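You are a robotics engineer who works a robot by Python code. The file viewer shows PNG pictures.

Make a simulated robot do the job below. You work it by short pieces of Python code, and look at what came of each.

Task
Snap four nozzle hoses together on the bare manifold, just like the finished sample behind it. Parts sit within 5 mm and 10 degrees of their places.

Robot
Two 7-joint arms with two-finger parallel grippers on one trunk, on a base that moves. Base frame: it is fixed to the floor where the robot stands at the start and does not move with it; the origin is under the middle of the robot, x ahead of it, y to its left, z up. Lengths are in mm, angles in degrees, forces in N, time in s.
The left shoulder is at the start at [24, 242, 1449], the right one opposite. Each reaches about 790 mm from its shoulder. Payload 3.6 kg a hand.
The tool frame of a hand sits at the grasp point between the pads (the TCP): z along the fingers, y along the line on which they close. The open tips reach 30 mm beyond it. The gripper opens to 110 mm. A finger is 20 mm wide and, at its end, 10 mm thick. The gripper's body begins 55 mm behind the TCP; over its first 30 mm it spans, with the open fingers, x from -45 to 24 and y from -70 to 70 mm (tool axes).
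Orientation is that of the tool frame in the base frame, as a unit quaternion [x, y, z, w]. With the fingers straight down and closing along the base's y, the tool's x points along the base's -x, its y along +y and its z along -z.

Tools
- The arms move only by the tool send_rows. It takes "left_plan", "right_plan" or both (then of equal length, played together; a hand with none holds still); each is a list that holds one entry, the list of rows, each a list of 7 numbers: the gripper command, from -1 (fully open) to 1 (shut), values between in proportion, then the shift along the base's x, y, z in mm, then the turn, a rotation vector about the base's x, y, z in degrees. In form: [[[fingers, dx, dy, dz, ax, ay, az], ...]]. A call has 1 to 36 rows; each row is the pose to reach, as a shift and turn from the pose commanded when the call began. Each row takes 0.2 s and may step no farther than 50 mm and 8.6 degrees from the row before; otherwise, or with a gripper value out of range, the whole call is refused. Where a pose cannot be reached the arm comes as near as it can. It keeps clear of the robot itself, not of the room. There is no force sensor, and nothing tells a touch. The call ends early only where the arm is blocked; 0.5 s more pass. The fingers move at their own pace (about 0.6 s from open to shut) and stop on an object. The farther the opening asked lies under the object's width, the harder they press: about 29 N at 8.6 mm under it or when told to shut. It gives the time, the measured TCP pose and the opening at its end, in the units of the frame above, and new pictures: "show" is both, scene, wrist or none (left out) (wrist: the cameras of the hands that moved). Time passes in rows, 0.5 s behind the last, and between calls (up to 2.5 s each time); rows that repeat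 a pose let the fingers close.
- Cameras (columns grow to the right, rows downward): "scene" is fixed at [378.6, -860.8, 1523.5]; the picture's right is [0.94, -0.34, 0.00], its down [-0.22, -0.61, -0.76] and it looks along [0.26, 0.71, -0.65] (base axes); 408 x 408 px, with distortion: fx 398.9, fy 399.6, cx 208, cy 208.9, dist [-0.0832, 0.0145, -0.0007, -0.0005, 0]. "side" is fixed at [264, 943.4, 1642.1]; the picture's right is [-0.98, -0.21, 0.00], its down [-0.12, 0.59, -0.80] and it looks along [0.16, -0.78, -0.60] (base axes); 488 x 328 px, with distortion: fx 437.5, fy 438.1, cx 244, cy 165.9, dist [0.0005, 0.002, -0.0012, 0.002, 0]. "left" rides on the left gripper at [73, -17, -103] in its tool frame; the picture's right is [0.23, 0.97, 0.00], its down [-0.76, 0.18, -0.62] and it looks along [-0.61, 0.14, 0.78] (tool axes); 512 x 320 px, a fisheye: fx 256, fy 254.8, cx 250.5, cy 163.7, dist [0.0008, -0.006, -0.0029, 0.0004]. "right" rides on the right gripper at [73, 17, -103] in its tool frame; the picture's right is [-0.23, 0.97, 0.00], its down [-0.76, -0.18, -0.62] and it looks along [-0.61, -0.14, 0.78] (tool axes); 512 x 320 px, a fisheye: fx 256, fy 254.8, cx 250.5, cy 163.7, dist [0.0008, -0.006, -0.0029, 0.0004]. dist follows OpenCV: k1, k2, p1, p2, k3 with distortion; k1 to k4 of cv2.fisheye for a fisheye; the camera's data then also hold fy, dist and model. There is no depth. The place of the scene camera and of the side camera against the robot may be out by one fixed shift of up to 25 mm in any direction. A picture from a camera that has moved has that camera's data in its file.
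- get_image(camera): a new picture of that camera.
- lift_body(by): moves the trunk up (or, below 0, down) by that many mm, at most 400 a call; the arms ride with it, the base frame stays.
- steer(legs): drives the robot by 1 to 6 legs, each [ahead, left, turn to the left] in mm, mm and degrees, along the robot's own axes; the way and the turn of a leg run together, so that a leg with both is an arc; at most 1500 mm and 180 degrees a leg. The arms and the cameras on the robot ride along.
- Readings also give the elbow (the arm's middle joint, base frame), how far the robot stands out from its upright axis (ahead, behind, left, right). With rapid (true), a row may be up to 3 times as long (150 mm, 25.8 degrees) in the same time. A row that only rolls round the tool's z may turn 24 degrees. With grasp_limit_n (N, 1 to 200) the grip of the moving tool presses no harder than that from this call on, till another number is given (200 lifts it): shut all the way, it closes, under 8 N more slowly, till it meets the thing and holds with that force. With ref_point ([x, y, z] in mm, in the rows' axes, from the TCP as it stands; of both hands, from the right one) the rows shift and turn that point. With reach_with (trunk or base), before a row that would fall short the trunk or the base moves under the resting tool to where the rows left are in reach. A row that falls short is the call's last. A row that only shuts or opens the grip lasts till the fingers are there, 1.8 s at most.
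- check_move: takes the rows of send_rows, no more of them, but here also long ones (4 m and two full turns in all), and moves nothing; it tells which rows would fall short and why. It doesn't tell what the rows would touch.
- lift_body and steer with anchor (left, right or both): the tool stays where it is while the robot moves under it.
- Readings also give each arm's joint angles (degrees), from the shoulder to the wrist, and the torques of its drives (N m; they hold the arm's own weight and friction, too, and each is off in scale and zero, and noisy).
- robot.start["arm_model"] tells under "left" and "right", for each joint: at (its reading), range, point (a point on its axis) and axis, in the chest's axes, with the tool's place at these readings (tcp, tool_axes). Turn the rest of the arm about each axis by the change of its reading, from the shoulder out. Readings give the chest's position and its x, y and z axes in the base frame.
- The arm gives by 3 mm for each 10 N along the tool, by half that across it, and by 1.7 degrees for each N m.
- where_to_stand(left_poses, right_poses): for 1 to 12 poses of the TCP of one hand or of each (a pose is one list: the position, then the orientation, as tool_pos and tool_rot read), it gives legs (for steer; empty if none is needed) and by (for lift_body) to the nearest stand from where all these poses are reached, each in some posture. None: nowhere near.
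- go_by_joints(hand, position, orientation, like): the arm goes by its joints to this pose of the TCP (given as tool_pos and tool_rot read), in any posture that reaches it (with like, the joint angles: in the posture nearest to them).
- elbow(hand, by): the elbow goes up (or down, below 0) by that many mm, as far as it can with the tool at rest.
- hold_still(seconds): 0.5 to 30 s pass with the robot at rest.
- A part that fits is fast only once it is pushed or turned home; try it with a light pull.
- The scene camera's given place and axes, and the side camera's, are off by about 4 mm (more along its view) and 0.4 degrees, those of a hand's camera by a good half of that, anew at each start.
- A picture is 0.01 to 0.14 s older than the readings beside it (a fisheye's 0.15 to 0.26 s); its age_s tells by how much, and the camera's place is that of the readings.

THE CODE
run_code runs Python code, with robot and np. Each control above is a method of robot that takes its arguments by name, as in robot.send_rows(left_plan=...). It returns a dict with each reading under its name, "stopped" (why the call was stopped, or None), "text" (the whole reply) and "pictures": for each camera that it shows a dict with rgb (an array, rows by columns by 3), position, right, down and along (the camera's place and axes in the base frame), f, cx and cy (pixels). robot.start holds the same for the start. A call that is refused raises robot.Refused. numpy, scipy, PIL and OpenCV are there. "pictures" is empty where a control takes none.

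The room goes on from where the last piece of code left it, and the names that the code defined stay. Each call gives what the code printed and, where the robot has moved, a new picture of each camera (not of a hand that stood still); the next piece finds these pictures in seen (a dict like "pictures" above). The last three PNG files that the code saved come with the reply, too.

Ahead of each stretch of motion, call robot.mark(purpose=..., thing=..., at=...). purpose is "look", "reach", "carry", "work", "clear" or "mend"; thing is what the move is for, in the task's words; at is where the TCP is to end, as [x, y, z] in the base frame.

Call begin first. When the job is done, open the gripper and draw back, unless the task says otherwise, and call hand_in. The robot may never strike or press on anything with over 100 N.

Request:
begin()

```text
The code runs in /workdir/runs/start0.
time_s: 0.0
left_tool_pos: [394.1, 124.7, 1124.4]
left_tool_rot: [0.0, 1.0, 0.0, 0.0]
left_width: 109.9
left_joint angles: [55.5, 31.4, -70.9, 105.9, 101.8, -119.5, 108.3]
left_joint torques: [13.55, 1.1, 6.35, 2.63, -0.05, 0.18, 0.1]
left_elbow: [260.7, 379.8, 1294.4]
right_tool_pos: [273.3, -496.6, 1134.3]
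right_tool_rot: [0.0, 1.0, 0.0, 0.0]
right_width: 109.9
right_joint angles: [52.2, -10.1, 79.2, 113.8, 74.0, 135.4, 34.5]
right_joint torques: [11.73, 3.78, -4.33, 2.64, 0.2, 0.03, 0.06]
right_elbow: [270.8, -213.0, 1258.4]
trunk travel left (down, up): [-562.0, 201.0]
robot x, y, heading: [-1.8, -1.4, -0.3]
stands out: [448.0, 279.0, 449.0, 567.0]
chest position: [4.4, 1.0, 1448.1]
chest axes: [[0.9999, 0.0, -0.0128], [0.0, 1.0, 0.0], [0.0128, 0.0, 0.9999]]
at 0 s; pictures: scene, right, left, side
```

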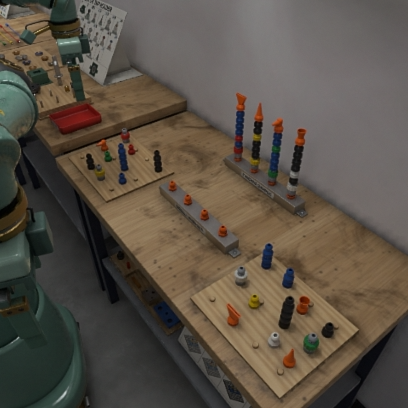

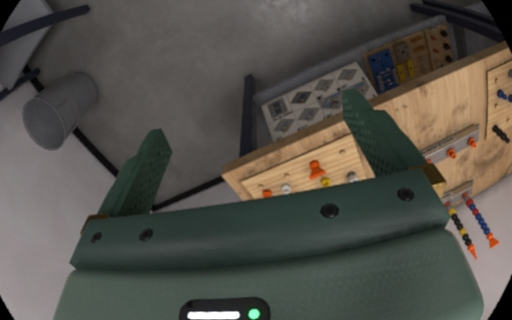

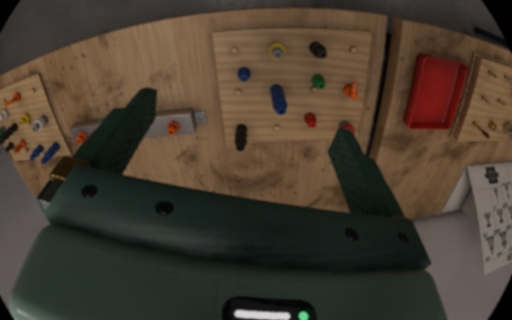

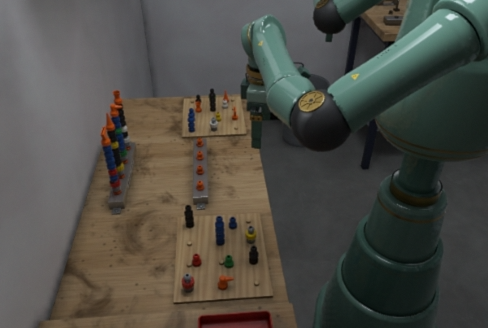

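```python
import cv2, json, os
from PIL import Image
print(robot.start.keys())
print(robot.start['text'])
print(robot.start['arm_model'])
P0=robot.start['pictures']
for k,v in P0.items():
    print(k,{a:b for a,b in v.items() if a!='rgb'}, v['rgb'].shape)
def up(rgb,box,s,name=None):
    x0,y0,x1,y1=box
    im=cv2.resize(np.ascontiguousarray(rgb[y0:y1,x0:x1]),None,fx=s,fy=s,interpolation=cv2.INTER_CUBIC)
    if name: Image.fromarray(im).save(name)
    return im
up(P0['scene']['rgb'],(210,80,330,230),7,'a.png')
up(P0['scene']['rgb'],(180,230,370,408),6,'b.png')
up(P0['scene']['rgb'],(50,110,250,270),6,'c.png')
```

```text
dict_keys(['stopped', 'text', 'time_s', 'left_tool_pos', 'left_tool_rot', 'left_width', 'left_joint angles', 'left_joint torques', 'left_elbow', 'right_tool_pos', 'right_tool_rot', 'right_width', 'right_joint angles', 'right_joint torques', 'right_elbow', 'trunk travel left (down, up)', 'robot x, y, heading', 'stands out', 'chest position', 'chest axes', 'pictures', 'arm_model'])
time_s: 0.0
left_tool_pos: [394.1, 124.7, 1124.4]
left_tool_rot: [0.0, 1.0, 0.0, 0.0]
left_width: 109.9
left_joint angles: [55.5, 31.4, -70.9, 105.9, 101.8, -119.5, 108.3]
left_joint torques: [13.55, 1.1, 6.35, 2.63, -0.05, 0.18, 0.1]
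left_elbow: [260.7, 379.8, 1294.4]
right_tool_pos: [273.3, -496.6, 1134.3]
right_tool_rot: [0.0, 1.0, 0.0, 0.0]
right_width: 109.9
right_joint angles: [52.2, -10.1, 79.2, 113.8, 74.0, 135.4, 34.5]
right_joint torques: [11.73, 3.78, -4.33, 2.64, 0.2, 0.03, 0.06]
right_elbow: [270.8, -213.0, 1258.4]
trunk travel left (down, up): [-562.0, 201.0]
robot x, y, heading: [-1.8, -1.4, -0.3]
stands out: [448.0, 279.0, 449.0, 567.0]
chest position: [4.4, 1.0, 1448.1]
chest axes: [[0.9999, 0.0, -0.0128], [0.0, 1.0, 0.0], [0.0128, 0.0, 0.9999]]
{'left': {'at': [55.46, 31.42, -70.91, 105.9, 101.81, -119.47, 108.3], 'range': [[-66.0, 170.0], [-23.0, 147.0], [-147.0, 147.0], [2.0, 144.0], [-164.0, 164.0], [-164.0, 164.0], [-172.0, 172.0]], 'point': [[19.4, 173.7, 0.2], [19.4, 241.8, 0.2], [85.3, 290.6, -45.0], [256.1, 380.9, -150.9], [315.2, 304.4, -153.2], [388.8, 124.5, -129.1], [389.5, 124.6, -184.1]], 'axis': [[0.0, -1.0, 0.0], [0.5667, 0.0, 0.8239], [-0.7031, -0.5212, 0.4837], [-0.3951, -0.2791, -0.8752], [-0.3759, 0.9184, -0.1232], [-0.8284, 0.2712, 0.49], [-0.0124, -0.0002, 0.9999]], 'slides': [False, False, False, False, False, False, False], 'tcp': [391.1, 124.6, -319.1], 'tool_axes': [[-0.9999, -0.0008, -0.0123], [-0.0008, 1.0, 0.0001], [0.0124, 0.0002, -0.9999]]}, 'right': {'at': [52.21, -10.08, 79.21, 113.81, 74.0, 135.38, 34.49], 'range': [[-66.0, 170.0], [-23.0, 147.0], [-147.0, 147.0], [2.0, 144.0], [-164.0, 164.0], [-164.0, 164.0], [-172.0, 172.0]], 'point': [[19.4, -173.6, 0.3], [19.4, -241.6, 0.3], [92.3, -225.3, -56.2], [269.6, -215.3, -186.6], [285.5, -310.0, -176.2], [268.8, -497.2, -120.8], [269.5, -497.2, -175.8]], 'axis': [[0.0, -1.0, 0.0], [-0.6125, 0.0, -0.7905], [0.7783, 0.1749, -0.6031], [-0.5758, -0.1844, -0.7965], [-0.0849, -0.9555, 0.2826], [0.4969, -0.7137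, -0.4937], [0.013, -0.0001, -0.9999]], 'slides': [False, False, False, False, False, False, False], 'tcp': [271.3, -497.2, -310.8], 'tool_axes': [[-0.9999, -0.0002, -0.013], [-0.0002, 1.0, -0.0001], [0.013, -0.0001, -0.9999]]}}
scene {'position': array([ 378.6, -860.8, 1523.5]), 'right': array([ 0.9398, -0.3418,  0.    ]), 'down': array([-0.2235, -0.6146, -0.7565]), 'along': array([ 0.2586,  0.711 , -0.654 ]), 'f': 398.9, 'cx': 208.0, 'cy': 208.9, 'fy': 399.6, 'dist': array([-0.0832,  0.0145, -0.0007, -0.0005,  0.    ]), 'model': 'radial', 'age_s': 0.022} (408, 408, 3)
right {'position': array([ 200. , -479.6, 1237.4]), 'right': array([ 0.2261,  0.9741, -0.0012]), 'down': array([ 0.7624, -0.1762,  0.6227]), 'along': array([ 0.6063, -0.1417, -0.7824]), 'f': 256.0, 'cx': 250.5, 'cy': 163.7, 'fy': 254.8, 'dist': array([ 0.0008, -0.006 , -0.0029,  0.0004]), 'model': 'fisheye', 'age_s': 0.17} (320, 512, 3)
left {'position': array([ 320.4,  106.7, 1227.7]), 'right': array([-2.276e-01,  9.738e-01,  2.000e-04]), 'down': array([0.7621, 0.178 , 0.6225]), 'along': array([ 0.6061,  0.1419, -0.7826]), 'f': 256.0, 'cx': 250.5, 'cy': 163.7, 'fy': 254.8, 'dist': array([ 0.0008, -0.006 , -0.0029,  0.0004]), 'model': 'fisheye', 'age_s': 0.239} (320, 512, 3)
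side {'position': array([ 264. ,  943.4, 1642.1]), 'right': array([-0.9786, -0.2056,  0.    ]), 'down': array([-0.1236,  0.5884, -0.7991]), 'along': array([ 0.1643, -0.782 , -0.6013]), 'f': 437.5, 'cx': 244.0, 'cy': 165.9, 'fy': 438.1, 'dist': array([ 0.0005,  0.002 , -0.0012,  0.002 ,  0.    ]), 'model': 'radial', 'age_s': 0.04} (328, 488, 3)
at 0 s; pictures: a.png, b.png, c.png
```

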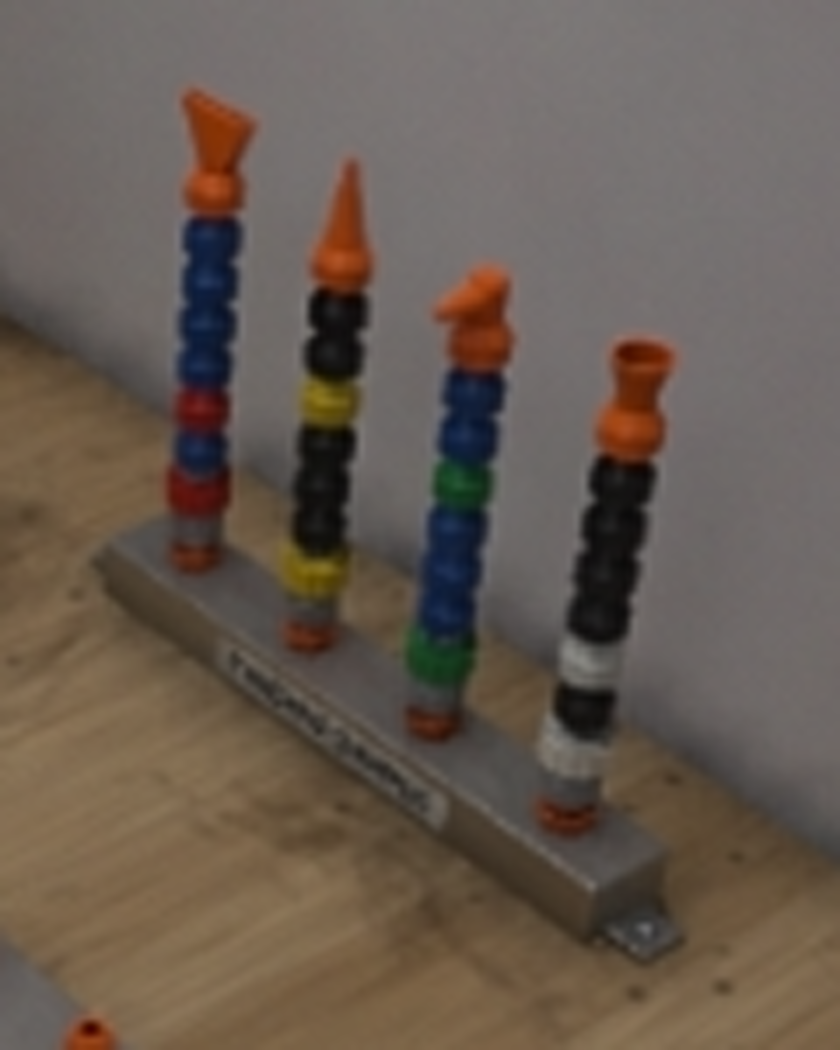

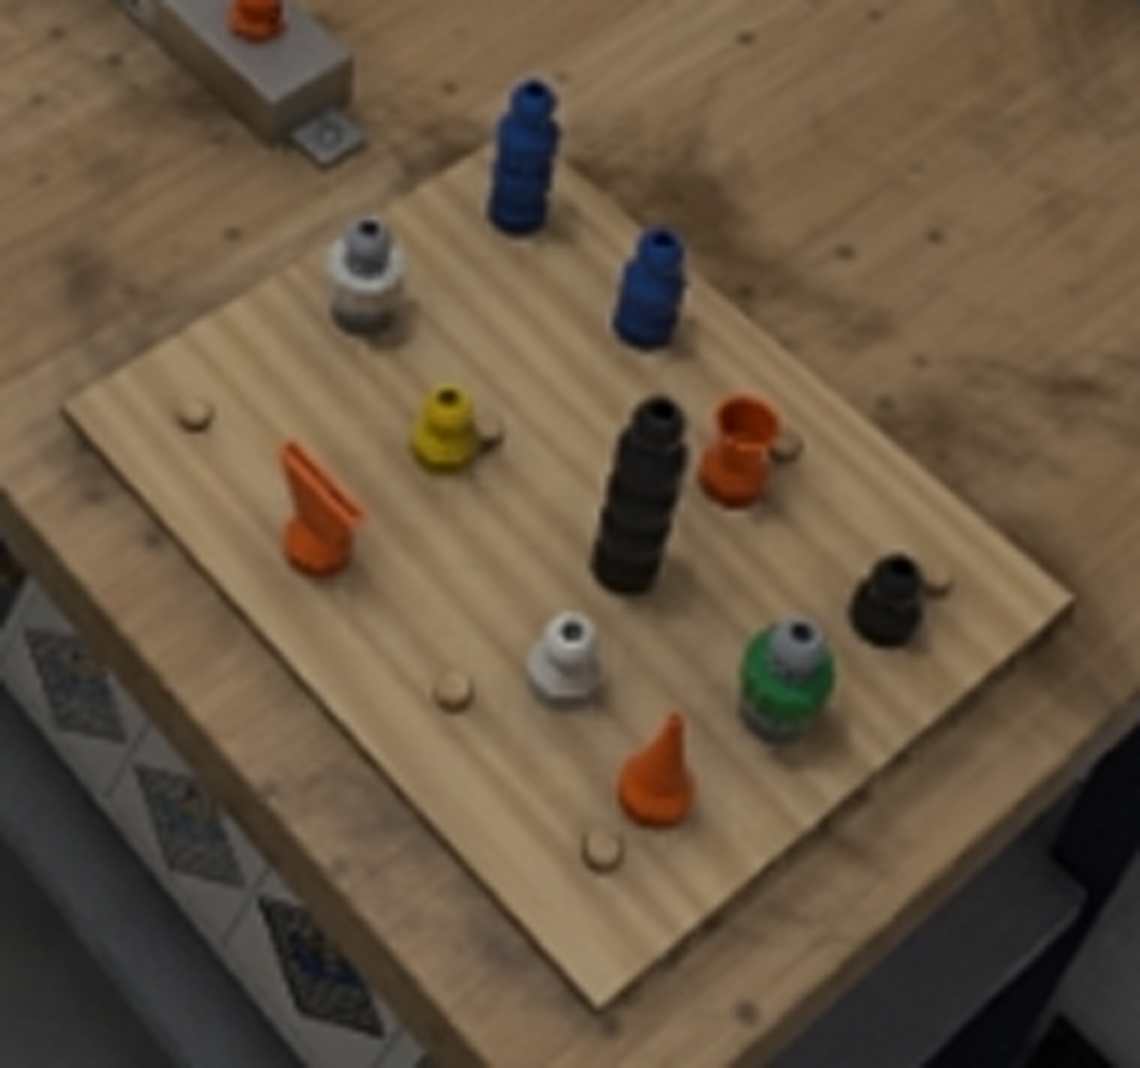

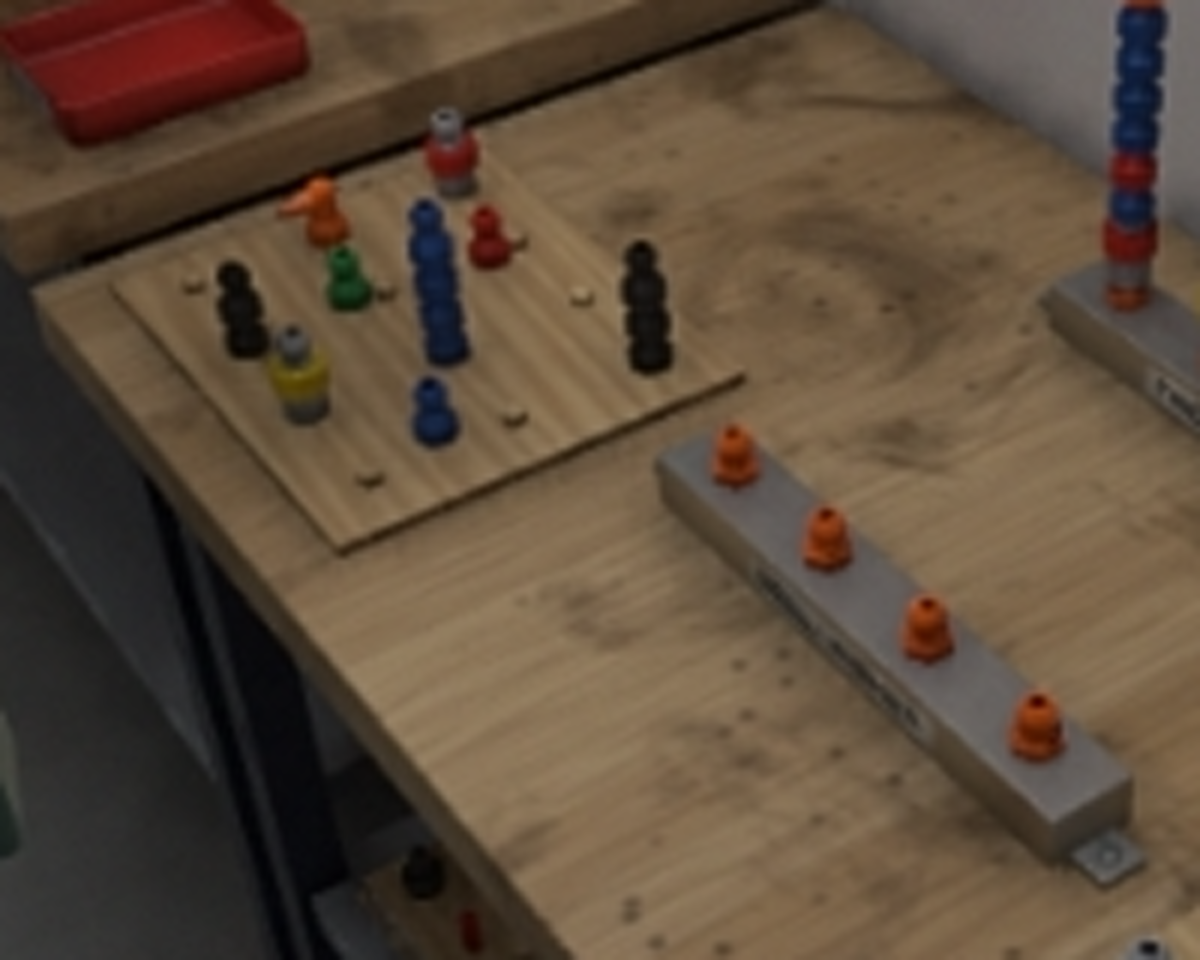

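```python
up(P0['side']['rgb'],(90,80,270,230),6,'a.png')
up(P0['side']['rgb'],(160,190,290,320),8,'b.png')
up(P0['left']['rgb'],(190,10,390,170),6,'c.png')
```

```text
at 0 s; pictures: a.png, b.png, c.png
```

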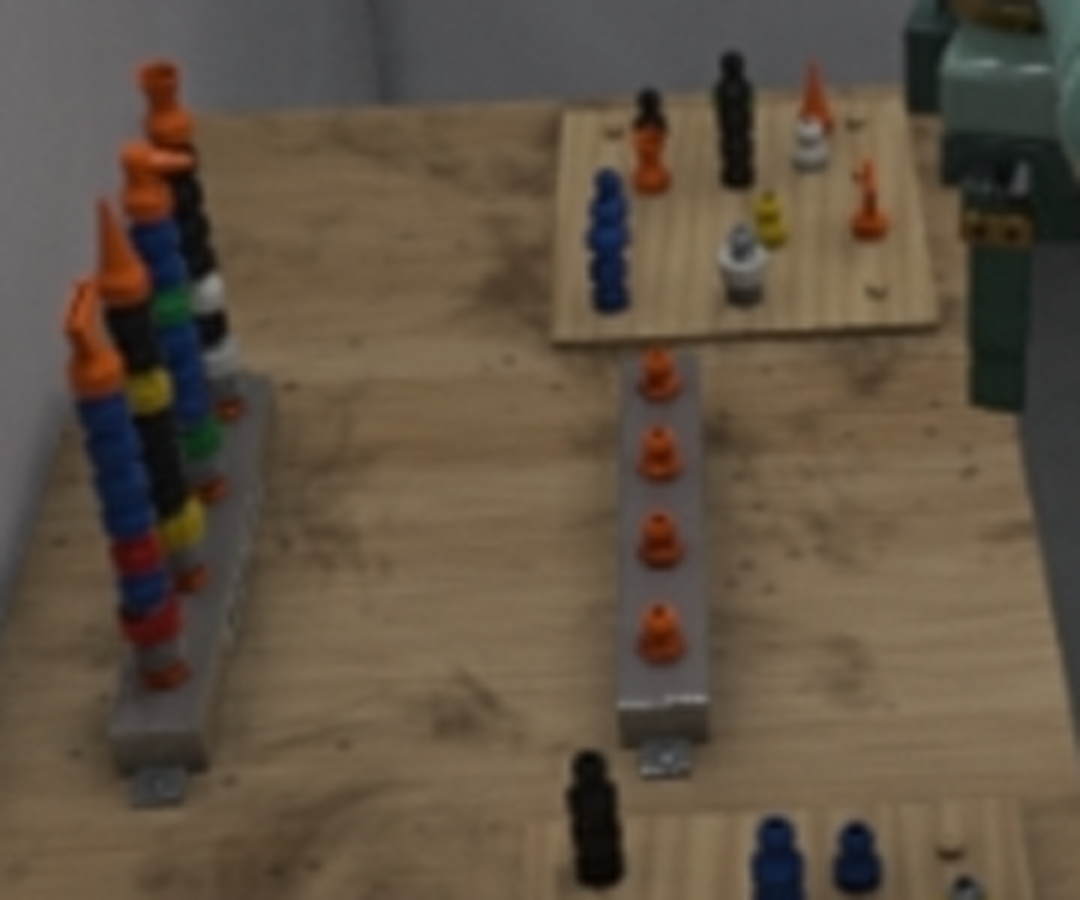

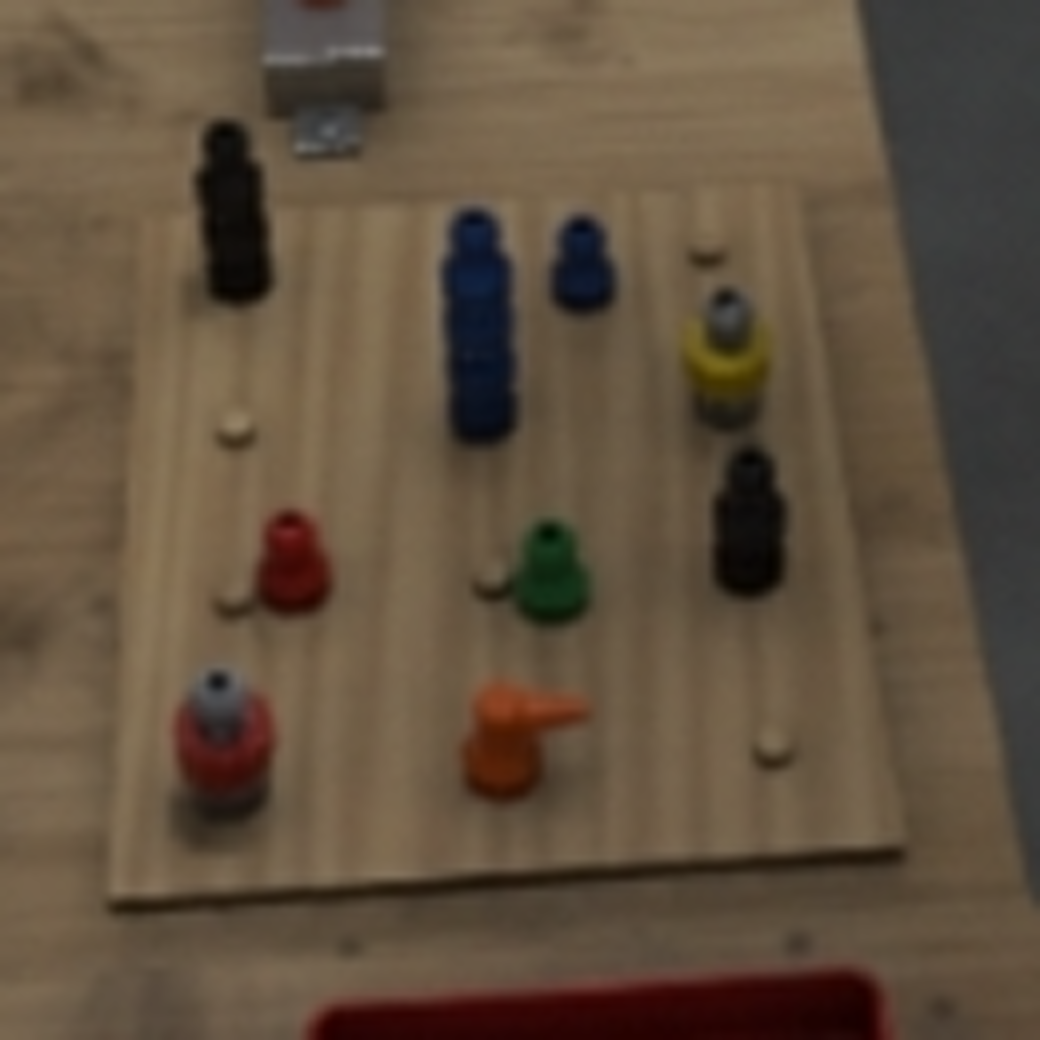

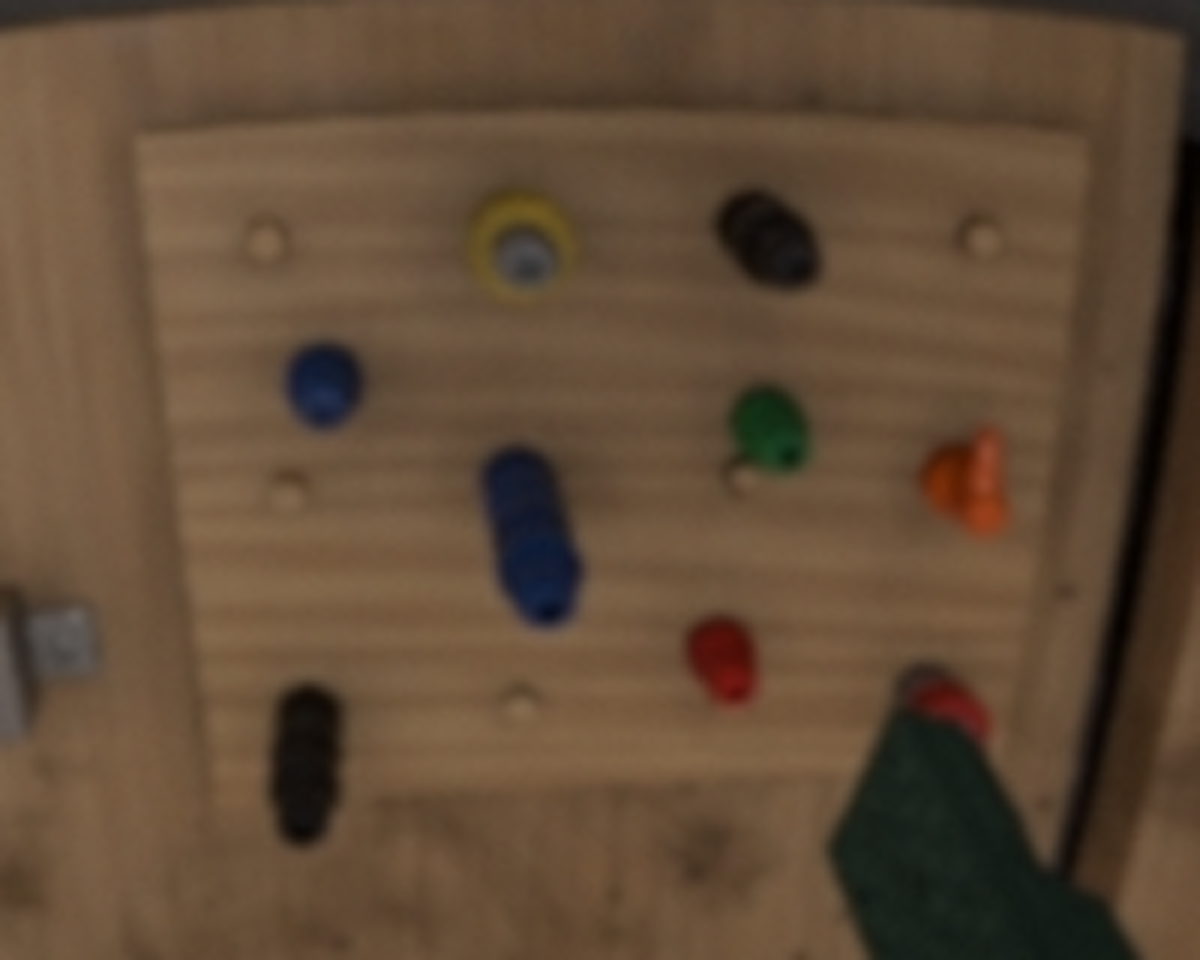

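```python
from scipy.spatial.transform import Rotation as Rot
from scipy.optimize import least_squares
def camR(c):
    R=np.array([c['right'],c['down'],c['along']],float)
    u,s,vt=np.linalg.svd(R); return u@vt
def proj(c,X):
    X=np.atleast_2d(np.array(X,float))
    p=(X-c['position'])@camR(c).T
    d=c['dist']
    if c['model']=='fisheye':
        r=np.hypot(p[:,0],p[:,1]); th=np.arctan2(r,p[:,2])
        td=th*(1+d[0]*th**2+d[1]*th**4+d[2]*th**6+d[3]*th**8)
        x=p[:,0]/np.maximum(r,1e-9)*td; y=p[:,1]/np.maximum(r,1e-9)*td
    else:
        a=p[:,0]/p[:,2]; b=p[:,1]/p[:,2]; r2=a*a+b*b
        k=1+d[0]*r2+d[1]*r2**2+d[4]*r2**3
        x=a*k+2*d[2]*a*b+d[3]*(r2+2*a*a); y=b*k+d[2]*(r2+2*b*b)+2*d[3]*a*b
    return np.stack([c['f']*x+c['cx'],c['fy']*y+c['cy']],1)
def ray(c,uv):
    uv=np.atleast_2d(np.array(uv,float))
    x=(uv[:,0]-c['cx'])/c['f']; y=(uv[:,1]-c['cy'])/c['fy']; d=c['dist']
    if c['model']=='fisheye':
        td=np.hypot(x,y); th=td.copy()
        for i in range(20):
            th=td/(1+d[0]*th**2+d[1]*th**4+d[2]*th**6+d[3]*th**8)
        s=np.sin(th)/np.maximum(td,1e-9)
        v=np.stack([x*s,y*s,np.cos(th)],1)
    else:
        a=x.copy();b=y.copy()
        for i in range(20):
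            r2=a*a+b*b;k=1+d[0]*r2+d[1]*r2**2+d[4]*r2**3
            a,b=(x-2*d[2]*a*b-d[3]*(r2+2*a*a))/k,(y-d[2]*(r2+2*b*b)-2*d[3]*a*b)/k
        v=np.stack([a,b,np.ones_like(a)],1); v/=np.linalg.norm(v,axis=1)[:,None]
    return v@camR(c)
def tri(obs):
    A=np.zeros((3,3));b=np.zeros(3)
    for c,uv in obs:
        v=ray(c,uv)[0];M=np.eye(3)-np.outer(v,v);A+=M;b+=M@c['position']
    X=np.linalg.solve(A,b)
    return X,[np.round(proj(c,X)[0]-uv,1) for c,uv in obs]
def onz(c,uv,z):
    v=ray(c,uv)[0]; return c['position']+v*(z-c['position'][2])/v[2]
def un(p,box,s): return np.array([box[0]+(p[0]+.5)/s-.5,box[1]+(p[1]+.5)/s-.5])
np.set_printoptions(suppress=True,precision=2,linewidth=150)
sa=lambda *p:un(p,(210,80),7); sb=lambda *p:un(p,(180,230),6); sc=lambda *p:un(p,(50,110),6)
da=lambda *p:un(p,(90,80),6); db=lambda *p:un(p,(160,190),8); lc=lambda *p:un(p,(190,10),6)
O={
'm1':dict(scene=sc(733,428),side=da(660,609)),
'm2':dict(scene=sc(827,511),side=da(659,515)),
'm3':dict(scene=sc(927,601),side=da(658,430)),
'm4':dict(scene=sc(1038,700),side=da(657,352)),
'k3':dict(scene=sc(640,246),side=db(225,128),left=lc(300,830)),
'b4':dict(scene=sc(425,205),side=db(473,217),left=lc(548,610)),
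'b1':dict(scene=sc(430,383),side=db(581,224),left=lc(322,405)),
'vy':dict(scene=sc(291,332),side=db(729,297),left=lc(528,266)),
'k2':dict(scene=sc(232,266),side=db(750,456),left=lc(798,268)),
'mg':dict(scene=sc(343,250),side=db(549,530),left=lc(787,456)),
'mr':dict(scene=sc(484,209),side=db(289,519),left=lc(736,692)),
'vr':dict(scene=sc(445,114),side=db(218,681)),
'cL1':dict(scene=sc(340,548),side=db(797,184),left=lc(138,133)),
'cL2':dict(scene=sc(744,372),side=db(141,214),left=lc(215,810)),
'cL3':dict(scene=sc(110,285),side=db(903,846),left=lc(1087,137)),
'cR1':dict(scene=sb(63,407),side=da(938,322)),
'cR2':dict(scene=sb(1074,598),side=da(563,110)),
'b3':dict(scene=sb(536,90),side=da(608,205)),
'b2':dict(scene=sb(662,239),side=da(608,173)),
'vw':dict(scene=sb(369,229),side=da(742,229)),
'my':dict(scene=sb(448,396),side=da(768,195)),
'k4':dict(scene=sb(661,410),side=da(732,56)),
'mw':dict(scene=sb(573,629),side=da(810,123)),
'cone':dict(scene=sb(676,714),side=da(813,63)),
'scone':dict(scene=sa(351,159),side=da(104,201)),
'sflare':dict(scene=sa(642,355),side=da(158,70)),
'tab':dict(scene=sc(1107,855),),
}
for k,o in O.items():
    if len(o)>1:
        X,r=tri([(P0[c],uv) for c,uv in o.items() if c!='left']); 
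        print(k,X,r, (proj(P0['left'],X)[0]-o['left']) if 'left' in o else '')
```

```text
m1 [589.19  14.67 853.42] [array([ 0., -0.]), array([0., 0.])] 
m2 [611.61 -58.23 852.62] [array([-0.1,  0. ]), array([-0., -0.])] 
m3 [ 633.5  -130.35  851.85] [array([-0.,  0.]), array([-0., -0.])] 
m4 [ 655.8  -203.    850.86] [array([-0.1,  0. ]), array([-0., -0.])] 
k3 [580.49 145.9  876.77] [array([ 0.2, -0.1]), array([0.2, 0.1])] [-1.41  8.07]
b4 [484.18 189.66 896.47] [array([ 0.5, -0.2]), array([0.7, 0.2])] [-0.84  7.3 ]
b1 [466.27 124.5  836.22] [array([ 0.6, -0.2]), array([0.7, 0.2])] [-2.69  6.45]
vy [407.68 165.43 854.31] [array([ 0.8, -0.3]), array([1. , 0.2])] [-1.76  4.54]
k2 [387.7  232.24 856.87] [array([ 0.9, -0.3]), array([1.2, 0.2])] [-0.3   4.33]
mg [444.89 257.25 838.44] [array([ 0.6, -0.2]), array([0.9, 0.2])] [1.08 5.64]
mr [522.85 270.03 839.27] [array([ 0.4, -0.2]), array([0.6, 0.2])] [0.85 6.52]
vr [518.73 346.84 857.72] [array([ 0.5, -0.2]), array([0.8, 0.3])] 
cL1 [405.45  54.85 802.44] [array([ 0.6, -0.2]), array([0.7, 0.1])] [-5.04  4.09]
cL2 [623.8  120.89 806.44] [array([ 0.4, -0.2]), array([0.4, 0.2])] [-2.26  5.1 ]
cL3 [323.77 321.98 804.86] [array([ 1.4, -0.3]), array([2. , 0.3])] [1.91 1.79]
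cR1 [ 526.09 -341.73  799.81] [array([ 0.4, -0.2]), array([0.3, 0.1])] 
cR2 [ 826.48 -543.68  802.42] [array([-0.4,  0.3]), array([-0.2, -0.1])] 
b3 [ 720.55 -317.23  872.  ] [array([-1.1,  0.7]), array([-0.7, -0.4])] 
b2 [ 741.92 -384.6   852.61] [array([-0.6,  0.4]), array([-0.4, -0.2])] 
vw [ 645.13 -340.57  850.12] [array([-0.2,  0.1]), array([-0.1, -0.1])] 
my [ 647.35 -408.76  834.03] [array([-0.,  0.]), array([-0., -0.])] 
k4 [ 686.57 -475.51  890.93] [array([-0.4,  0.3]), array([-0.2, -0.1])] 
mw [ 646.19 -507.22  831.86] [array([-0.5,  0.3]), array([-0.2, -0.1])] 
cone [ 655.51 -554.56  849.72] [array([-0.5,  0.3]), array([-0.3, -0.1])] 
scone [ 840.21   12.64 1047.98] [array([-0.8,  0.8]), array([-0.8, -0.7])] 
sflare [ 884.21 -133.32 1034.44] [array([-0.7,  0.7]), array([-0.6, -0.5])]
at 0 s; pictures: none, as the robot has not moved
```

```python
up(P0['right']['rgb'],(210,110,380,215),7,'a.png')
up(P0['right']['rgb'],(400,50,512,265),5,'b.png')
up(P0['left']['rgb'],(0,60,220,180),6,'c.png')
ang=np.radians(17.0)
def Rtool(yaw,tilt=0):
    # yaw about z (deg); tilt: fingers lean ahead
    return Rot.from_euler('z',yaw,degrees=True)*Rot.from_euler('y',-tilt,degrees=True)*Rot.from_quat([0,1,0,0])
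def pose(p,yaw,tilt=0): return [float(x) for x in p]+[float(x) for x in Rtool(yaw,tilt).as_quat()]
for tilt in (0,15):
  L=[pose(p,17,tilt) for p in ([589,15,880],[589,15,1080],[633,-130,1080],[611,-58,900],[580,146,860],[388,232,840],[519,347,850],[633,-130,1000])]
  Rr=[pose(p,17,tilt) for p in ([589,15,1080],[611,-58,1080],[656,-203,880],[633,-130,880],[720,-317,860],[790,-510,840],[655,-555,840],[580,-430,840])]
  r=robot.where_to_stand(left_poses=L,right_poses=Rr); print(tilt,r['text'])
  r=robot.where_to_stand(left_poses=L); print(tilt,r['text'])
  r=robot.where_to_stand(right_poses=Rr); print(tilt,r['text'])
```

```text
0 legs: [[150.0, -150.0, 0.0], [0.0, 0.0, 15.0]]
by: -300.0
0 legs: [[150.0, -150.0, 0.0]]
by: -200.0
0 legs: [[150.0, -75.0, 0.0], [0.0, 0.0, 15.0]]
by: -400.0
15 legs: [[150.0, -225.0, 0.0], [0.0, 0.0, 15.0]]
by: -300.0
15 legs: [[150.0, -150.0, 0.0]]
by: -200.0
15 legs: [[150.0, -75.0, 0.0]]
by: -400.0
at 0 s; pictures: scene, side, a.png, b.png, c.png
```

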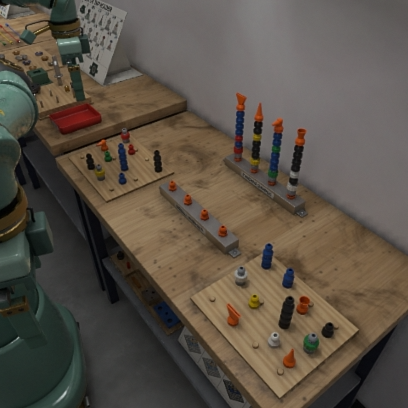

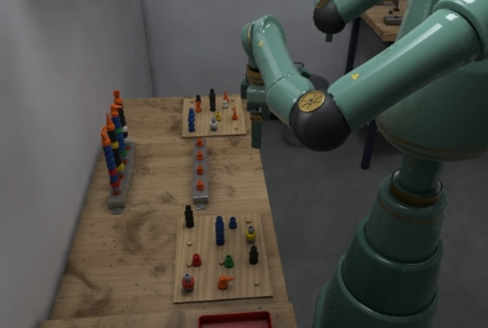

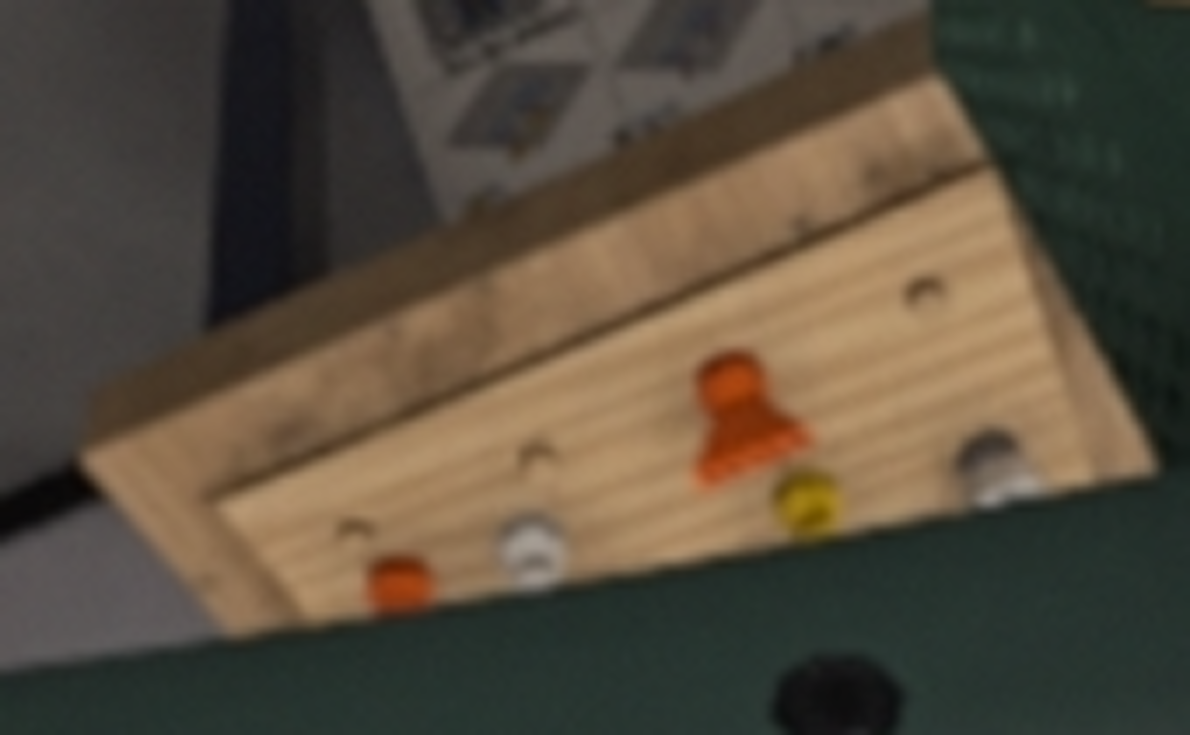

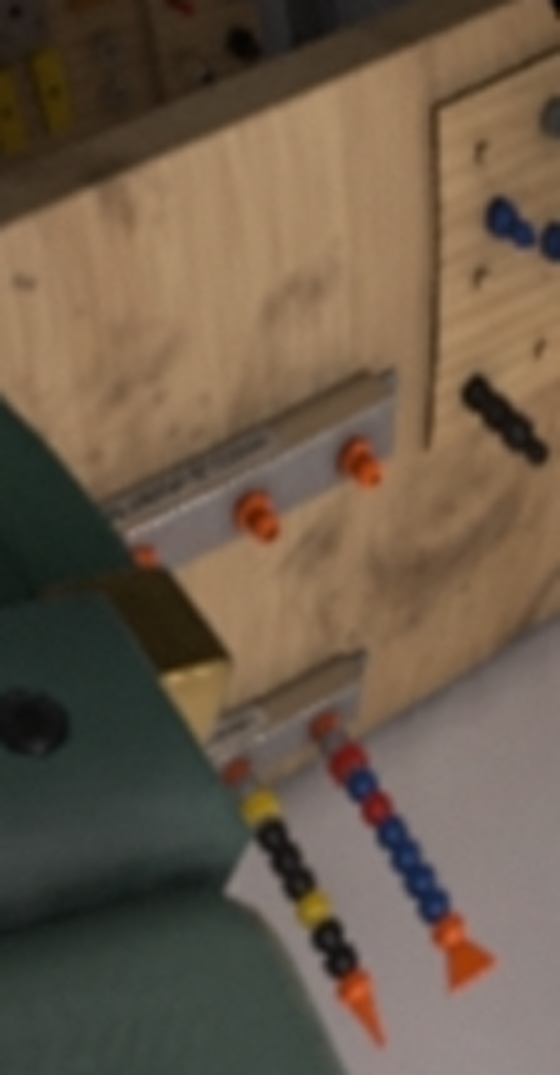

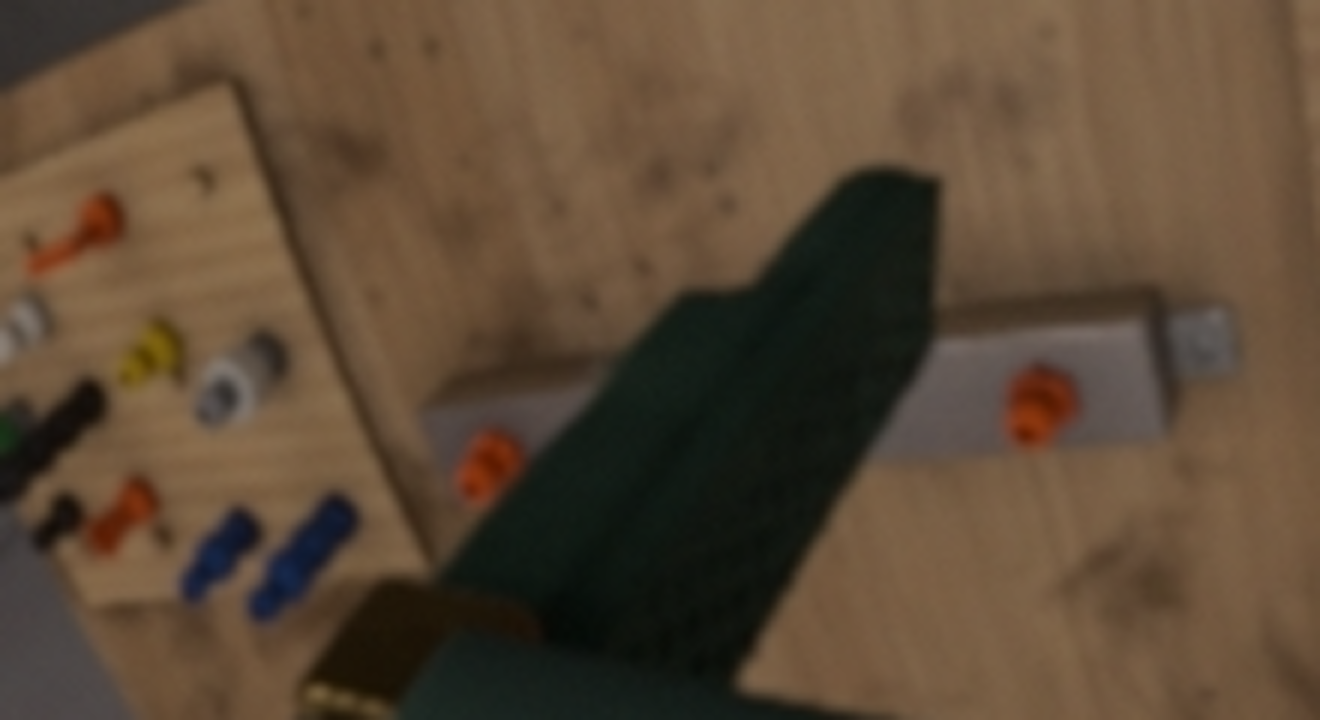

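```python
ra=lambda *p:un(p,(210,110),7); rb=lambda *p:un(p,(400,50),5); l2=lambda *p:un(p,(0,60),6)
O['m1'].update(left=l2(1029,434),right=rb(371,478))
O['m2'].update(right=rb(266,531))
O['m4'].update(left=l2(474,492))
O['cR1'].update(left=l2(232,81),right=ra(994,168))
O['cR3']=dict(scene=sb(597,1003),right=ra(216,503))
O['cL1'].update(right=rb(440,107))
O['cL2'].update(right=rb(431,449))
O['b3'].update(left=l2(260,612)); O['b2'].update(left=l2(193,592)); O['vw'].update(left=l2(211,412))
O['my'].update(right=ra(814,518),left=l2(130,379)); O['mw'].update(right=ra(535,569))
O['scone'].update(right=rb(382,1046))
O['k3'].update(right=rb(539,456))
O['tab']=dict(scene=sc(1107,855))
O['tabL']=dict(side=db(328,131),left=l2(1205,343))
O['k1']=dict(scene=sb(902,567),side=da(649,93),left=l2(42,540))
O['pegR1']=dict(scene=sb(195,410),side=da(877,286),right=ra(926,299),left=l2(201,184))
O['pegL1']=dict(scene=sc(370,473),side=db(706,241),left=lc(265,243))
O['pegL2']=dict(scene=sc(192,280),side=db(773,745),left=lc(983,238))
O['pegL3']=dict(scene=sc(581,292),side=db(235,425),left=lc(519,706))
def adj(c,p):
    # p: 3 shift, 3 rotvec (deg), both in the camera's own axes
    R=camR(c); c2=dict(c); c2['position']=c['position']+R.T@p[:3]
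    R2=Rot.from_rotvec(np.radians(p[3:6])).as_matrix().T@R
    c2['right'],c2['down'],c2['along']=R2
    return c2
names=[k for k in O if len(O[k])>1]
X0=np.array([tri([(P0[c],uv) for c,uv in O[k].items()])[0] for k in names])
cams=['scene','side','left','right']
def getc(x):
    C={}
    for i,c in enumerate(cams):
        C[c]=adj(P0[c],x[3+6*i:9+6*i])
        if i<2: C[c]['position']=C[c]['position']+x[:3]
    return C
def res(x):
    C=getc(x); X=x[27:].reshape(-1,3); r=[x[:3]/12]
    for i in range(4):
        s=np.array([2.5,2.5,4,.25,.25,.25])*(1 if i<2 else .55)
        r.append(x[3+6*i:9+6*i]/s)
    for k,Xk in zip(names,X):
        for c,uv in O[k].items(): r.append((proj(C[c],Xk)[0]-uv)/0.3)
    return np.concatenate(r)
s=least_squares(res,np.r_[np.zeros(27),X0.ravel()],loss='soft_l1',f_scale=2)
print(s.cost,s.x[:3]);print(s.x[3:27].reshape(4,6))
C0=getc(s.x); XW=dict(zip(names,s.x[27:].reshape(-1,3)))
a=np.radians(17); N=np.array([np.cos(a),np.sin(a),0]);T=np.array([-np.sin(a),np.cos(a),0])
for k in names: print(k,XW[k],round(XW[k]@N,1),round(XW[k]@T,1),[tuple(np.round(proj(C0[c],XW[k])[0]-uv,1)) for c,uv in O[k].items()])
```

```text
102.75902405885057 [ -8.62   9.19 -10.76]
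[[-0.53  1.4  11.43 -0.38  0.28  0.36]
 [ 0.38 -2.53 -2.04 -0.3  -0.09  0.02]
 [ 0.8  -0.13  0.64  0.07  0.11 -0.08]
 [-0.83  0.59 -0.13 -0.23 -0.26 -0.06]]
m1 [585.29  18.98 832.7 ] 565.3 -153.0 [(np.float64(0.1), np.float64(0.3)), (np.float64(-0.2), np.float64(0.0)), (np.float64(-0.1), np.float64(-0.0)), (np.float64(0.5), np.float64(-0.1))]
m2 [606.87 -54.04 832.03] 564.5 -229.1 [(np.float64(-0.0), np.float64(0.5)), (np.float64(0.0), np.float64(0.0)), (np.float64(0.4), np.float64(0.3))]
m3 [ 628.38 -124.83  832.5 ] 564.4 -303.1 [(np.float64(0.0), np.float64(-0.0)), (np.float64(0.0), np.float64(0.0))]
m4 [ 650.62 -196.54  831.8 ] 564.7 -378.2 [(np.float64(0.1), np.float64(-0.2)), (np.float64(-0.1), np.float64(0.1)), (np.float64(-0.1), np.float64(-0.2))]
k3 [577.19 148.79 855.31] 595.5 -26.5 [(np.float64(0.1), np.float64(0.3)), (np.float64(0.0), np.float64(-0.1)), (np.float64(0.1), np.float64(0.0)), (np.float64(0.2), np.float64(-0.0))]
b4 [480.82 193.52 875.71] 516.4 44.5 [(np.float64(-0.0), np.float64(-0.1)), (np.float64(-0.1), np.float64(0.0)), (np.float64(-0.0), np.float64(-0.1))]
b1 [461.55 128.8  815.36] 479.0 -11.8 [(np.float64(-0.2), np.float64(0.3)), (np.float64(0.3), np.float64(0.0)), (np.float64(0.0), np.float64(0.4))]
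vy [403.82 170.33 833.91] 436.0 44.8 [(np.float64(-0.0), np.float64(-0.0)), (np.float64(-0.0), np.float64(0.0)), (np.float64(-0.0), np.float64(-0.0))]
k2 [383.81 237.93 836.32] 436.6 115.3 [(np.float64(-0.2), np.float64(-0.3)), (np.float64(0.0), np.float64(0.2)), (np.float64(-0.2), np.float64(0.0))]
mg [441.47 261.3  816.48] 498.6 120.8 [(np.float64(-0.1), np.float64(0.2)), (np.float64(-0.0), np.float64(-0.1)), (np.float64(0.1), np.float64(0.1))]
mr [520.07 273.9  816.96] 577.4 109.9 [(np.float64(0.0), np.float64(0.1)), (np.float64(-0.0), np.float64(-0.1)), (np.float64(0.1), np.float64(-0.0))]
vr [516.37 350.91 834.79] 596.4 184.6 [(np.float64(-0.0), np.float64(0.0)), (np.float64(-0.0), np.float64(-0.0))]
cL1 [400.36  61.2  783.54] 400.8 -58.5 [(np.float64(-0.4), np.float64(-0.2)), (np.float64(0.0), np.float64(-0.1)), (np.float64(0.1), np.float64(0.2)), (np.float64(-0.6), np.float64(-0.1))]
cL2 [620.53 125.81 786.09] 630.2 -61.1 [(np.float64(0.3), np.float64(-0.5)), (np.float64(0.1), np.float64(-0.1)), (np.float64(0.3), np.float64(-1.0)), (np.float64(-0.4), np.float64(0.8))]
cL3 [320.82 328.43 783.61] 402.8 220.3 [(np.float64(0.3), np.float64(-0.3)), (np.float64(-0.0), np.float64(0.1)), (np.float64(-0.0), np.float64(-0.3))]
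cR1 [ 519.67 -332.76  783.13] 399.7 -470.2 [(np.float64(0.1), np.float64(-0.9)), (np.float64(0.2), np.float64(-0.1)), (np.float64(0.1), np.float64(0.3)), (np.float64(-0.7), np.float64(-0.7))]
cR2 [ 819.45 -535.51  782.54] 627.1 -751.7 [(np.float64(0.1), np.float64(-0.1)), (np.float64(0.3), np.float64(0.2))]
b3 [ 715.67 -310.45  853.97] 593.6 -506.1 [(np.float64(-0.2), np.float64(0.1)), (np.float64(-0.8), np.float64(-0.5)), (np.float64(0.1), np.float64(-0.2))]
b2 [ 736.15 -376.86  833.55] 593.8 -575.6 [(np.float64(-0.0), np.float64(-0.0)), (np.float64(-0.3), np.float64(-0.0)), (np.float64(-0.1), np.float64(-0.2))]
vw [ 638.96 -332.7   830.88] 513.8 -505.0 [(np.float64(-0.1), np.float64(0.0)), (np.float64(-0.0), np.float64(0.3)), (np.float64(-0.2), np.float64(0.1))]
my [ 640.83 -400.77  814.09] 495.7 -570.6 [(np.float64(0.2), np.float64(0.3)), (np.float64(0.2), np.float64(0.4)), (np.float64(0.8), np.float64(3.6)), (np.float64(-0.1), np.float64(-0.7))]
k4 [ 679.72 -467.15  872.68] 513.4 -645.5 [(np.float64(0.0), np.float64(-0.0)), (np.float64(0.0), np.float64(0.0))]
mw [ 639.08 -498.32  812.05] 465.5 -663.4 [(np.float64(-0.3), np.float64(0.5)), (np.float64(0.0), np.float64(0.3)), (np.float64(0.3), np.float64(2.3))]
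cone [ 648.48 -545.37  831.5 ] 460.7 -711.1 [(np.float64(-0.0), np.float64(0.0)), (np.float64(-0.1), np.float64(-0.0))]
scone [ 836.47   16.01 1028.35] 804.6 -229.2 [(np.float64(-0.2), np.float64(-0.1)), (np.float64(-0.2), np.float64(-0.3)), (np.float64(-0.3), np.float64(-0.5))]
sflare [ 879.47 -128.73 1014.57] 803.4 -380.2 [(np.float64(0.1), np.float64(-0.1)), (np.float64(0.1), np.float64(0.1))]
cR3 [ 598.12 -601.72  787.71] 396.1 -750.3 [(np.float64(0.1), np.float64(-0.3)), (np.float64(-0.3), np.float64(-0.3))]
tabL [571.82  65.17 780.03] 565.9 -104.9 [(np.float64(-0.1), np.float64(-0.1)), (np.float64(0.0), np.float64(-0.1))]
k1 [ 752.71 -517.38  812.89] 568.6 -714.8 [(np.float64(-0.2), np.float64(0.2)), (np.float64(0.0), np.float64(-0.0)), (np.float64(0.1), np.float64(0.4))]
pegR1 [ 562.7  -356.08  788.04] 434.0 -505.0 [(np.float64(0.2), np.float64(-0.2)), (np.float64(0.0), np.float64(-0.1)), (np.float64(-0.1), np.float64(-0.8)), (np.float64(-0.1), np.float64(0.3))]
pegL1 [424.18 103.11 790.11] 435.8 -25.4 [(np.float64(-0.0), np.float64(-0.1)), (np.float64(0.2), np.float64(0.1)), (np.float64(-0.1), np.float64(0.1))]
pegL2 [363.23 305.49 789.73] 436.7 185.9 [(np.float64(0.2), np.float64(0.0)), (np.float64(0.1), np.float64(-0.0)), (np.float64(0.1), np.float64(-0.0))]
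pegL3 [557.08 216.31 789.69] 596.0 44.0 [(np.float64(0.1), np.float64(0.4)), (np.float64(0.2), np.float64(-0.1)), (np.float64(0.2), np.float64(0.2))]
at 0 s; pictures: none, as the robot has not moved
```

```python
def B(X): X=np.array(X); return np.stack([X@N,X@T,X[...,2]],-1)
def W(n,t,z): return N*n+T*t+np.array([0,0,z])
def draw(c,rgb,box,s,lines,name):
    im=up(rgb,box,s).copy()
    for pts,col in lines:
        uv=proj(c,pts); q=((uv-np.array(box[:2])+.5)*s-.5)
        if len(q)==1: cv2.circle(im,tuple(np.round(q[0]).astype(int)),3,col,-1)
        else: cv2.polylines(im,[np.round(q).astype(np.int32)],False,col,1,cv2.LINE_AA)
    if name: Image.fromarray(im).save(name)
    return im
L=[([W(365,t,778) for t in np.linspace(-790,260,30)],(255,0,0))]
th=np.linspace(0,2*np.pi,60)
for z,col in((0,(0,255,0)),(150,(255,255,0))):
    L.append((np.stack([279*np.cos(th),279*np.sin(th),z+0*th],1),col))
g=lambda im:(255*(im/255.)**0.6).astype(np.uint8)
draw(C0['scene'],g(P0['scene']['rgb']),(0,100,300,408),3.5,L,'a.png')
draw(C0['right'],g(P0['right']['rgb']),(180,0,512,200),3.5,L[:1],'b.png')
draw(C0['side'],g(P0['side']['rgb']),(200,60,488,328),3.5,L,'c.png');
```

```text
at 0 s; pictures: a.png, b.png, c.png
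```

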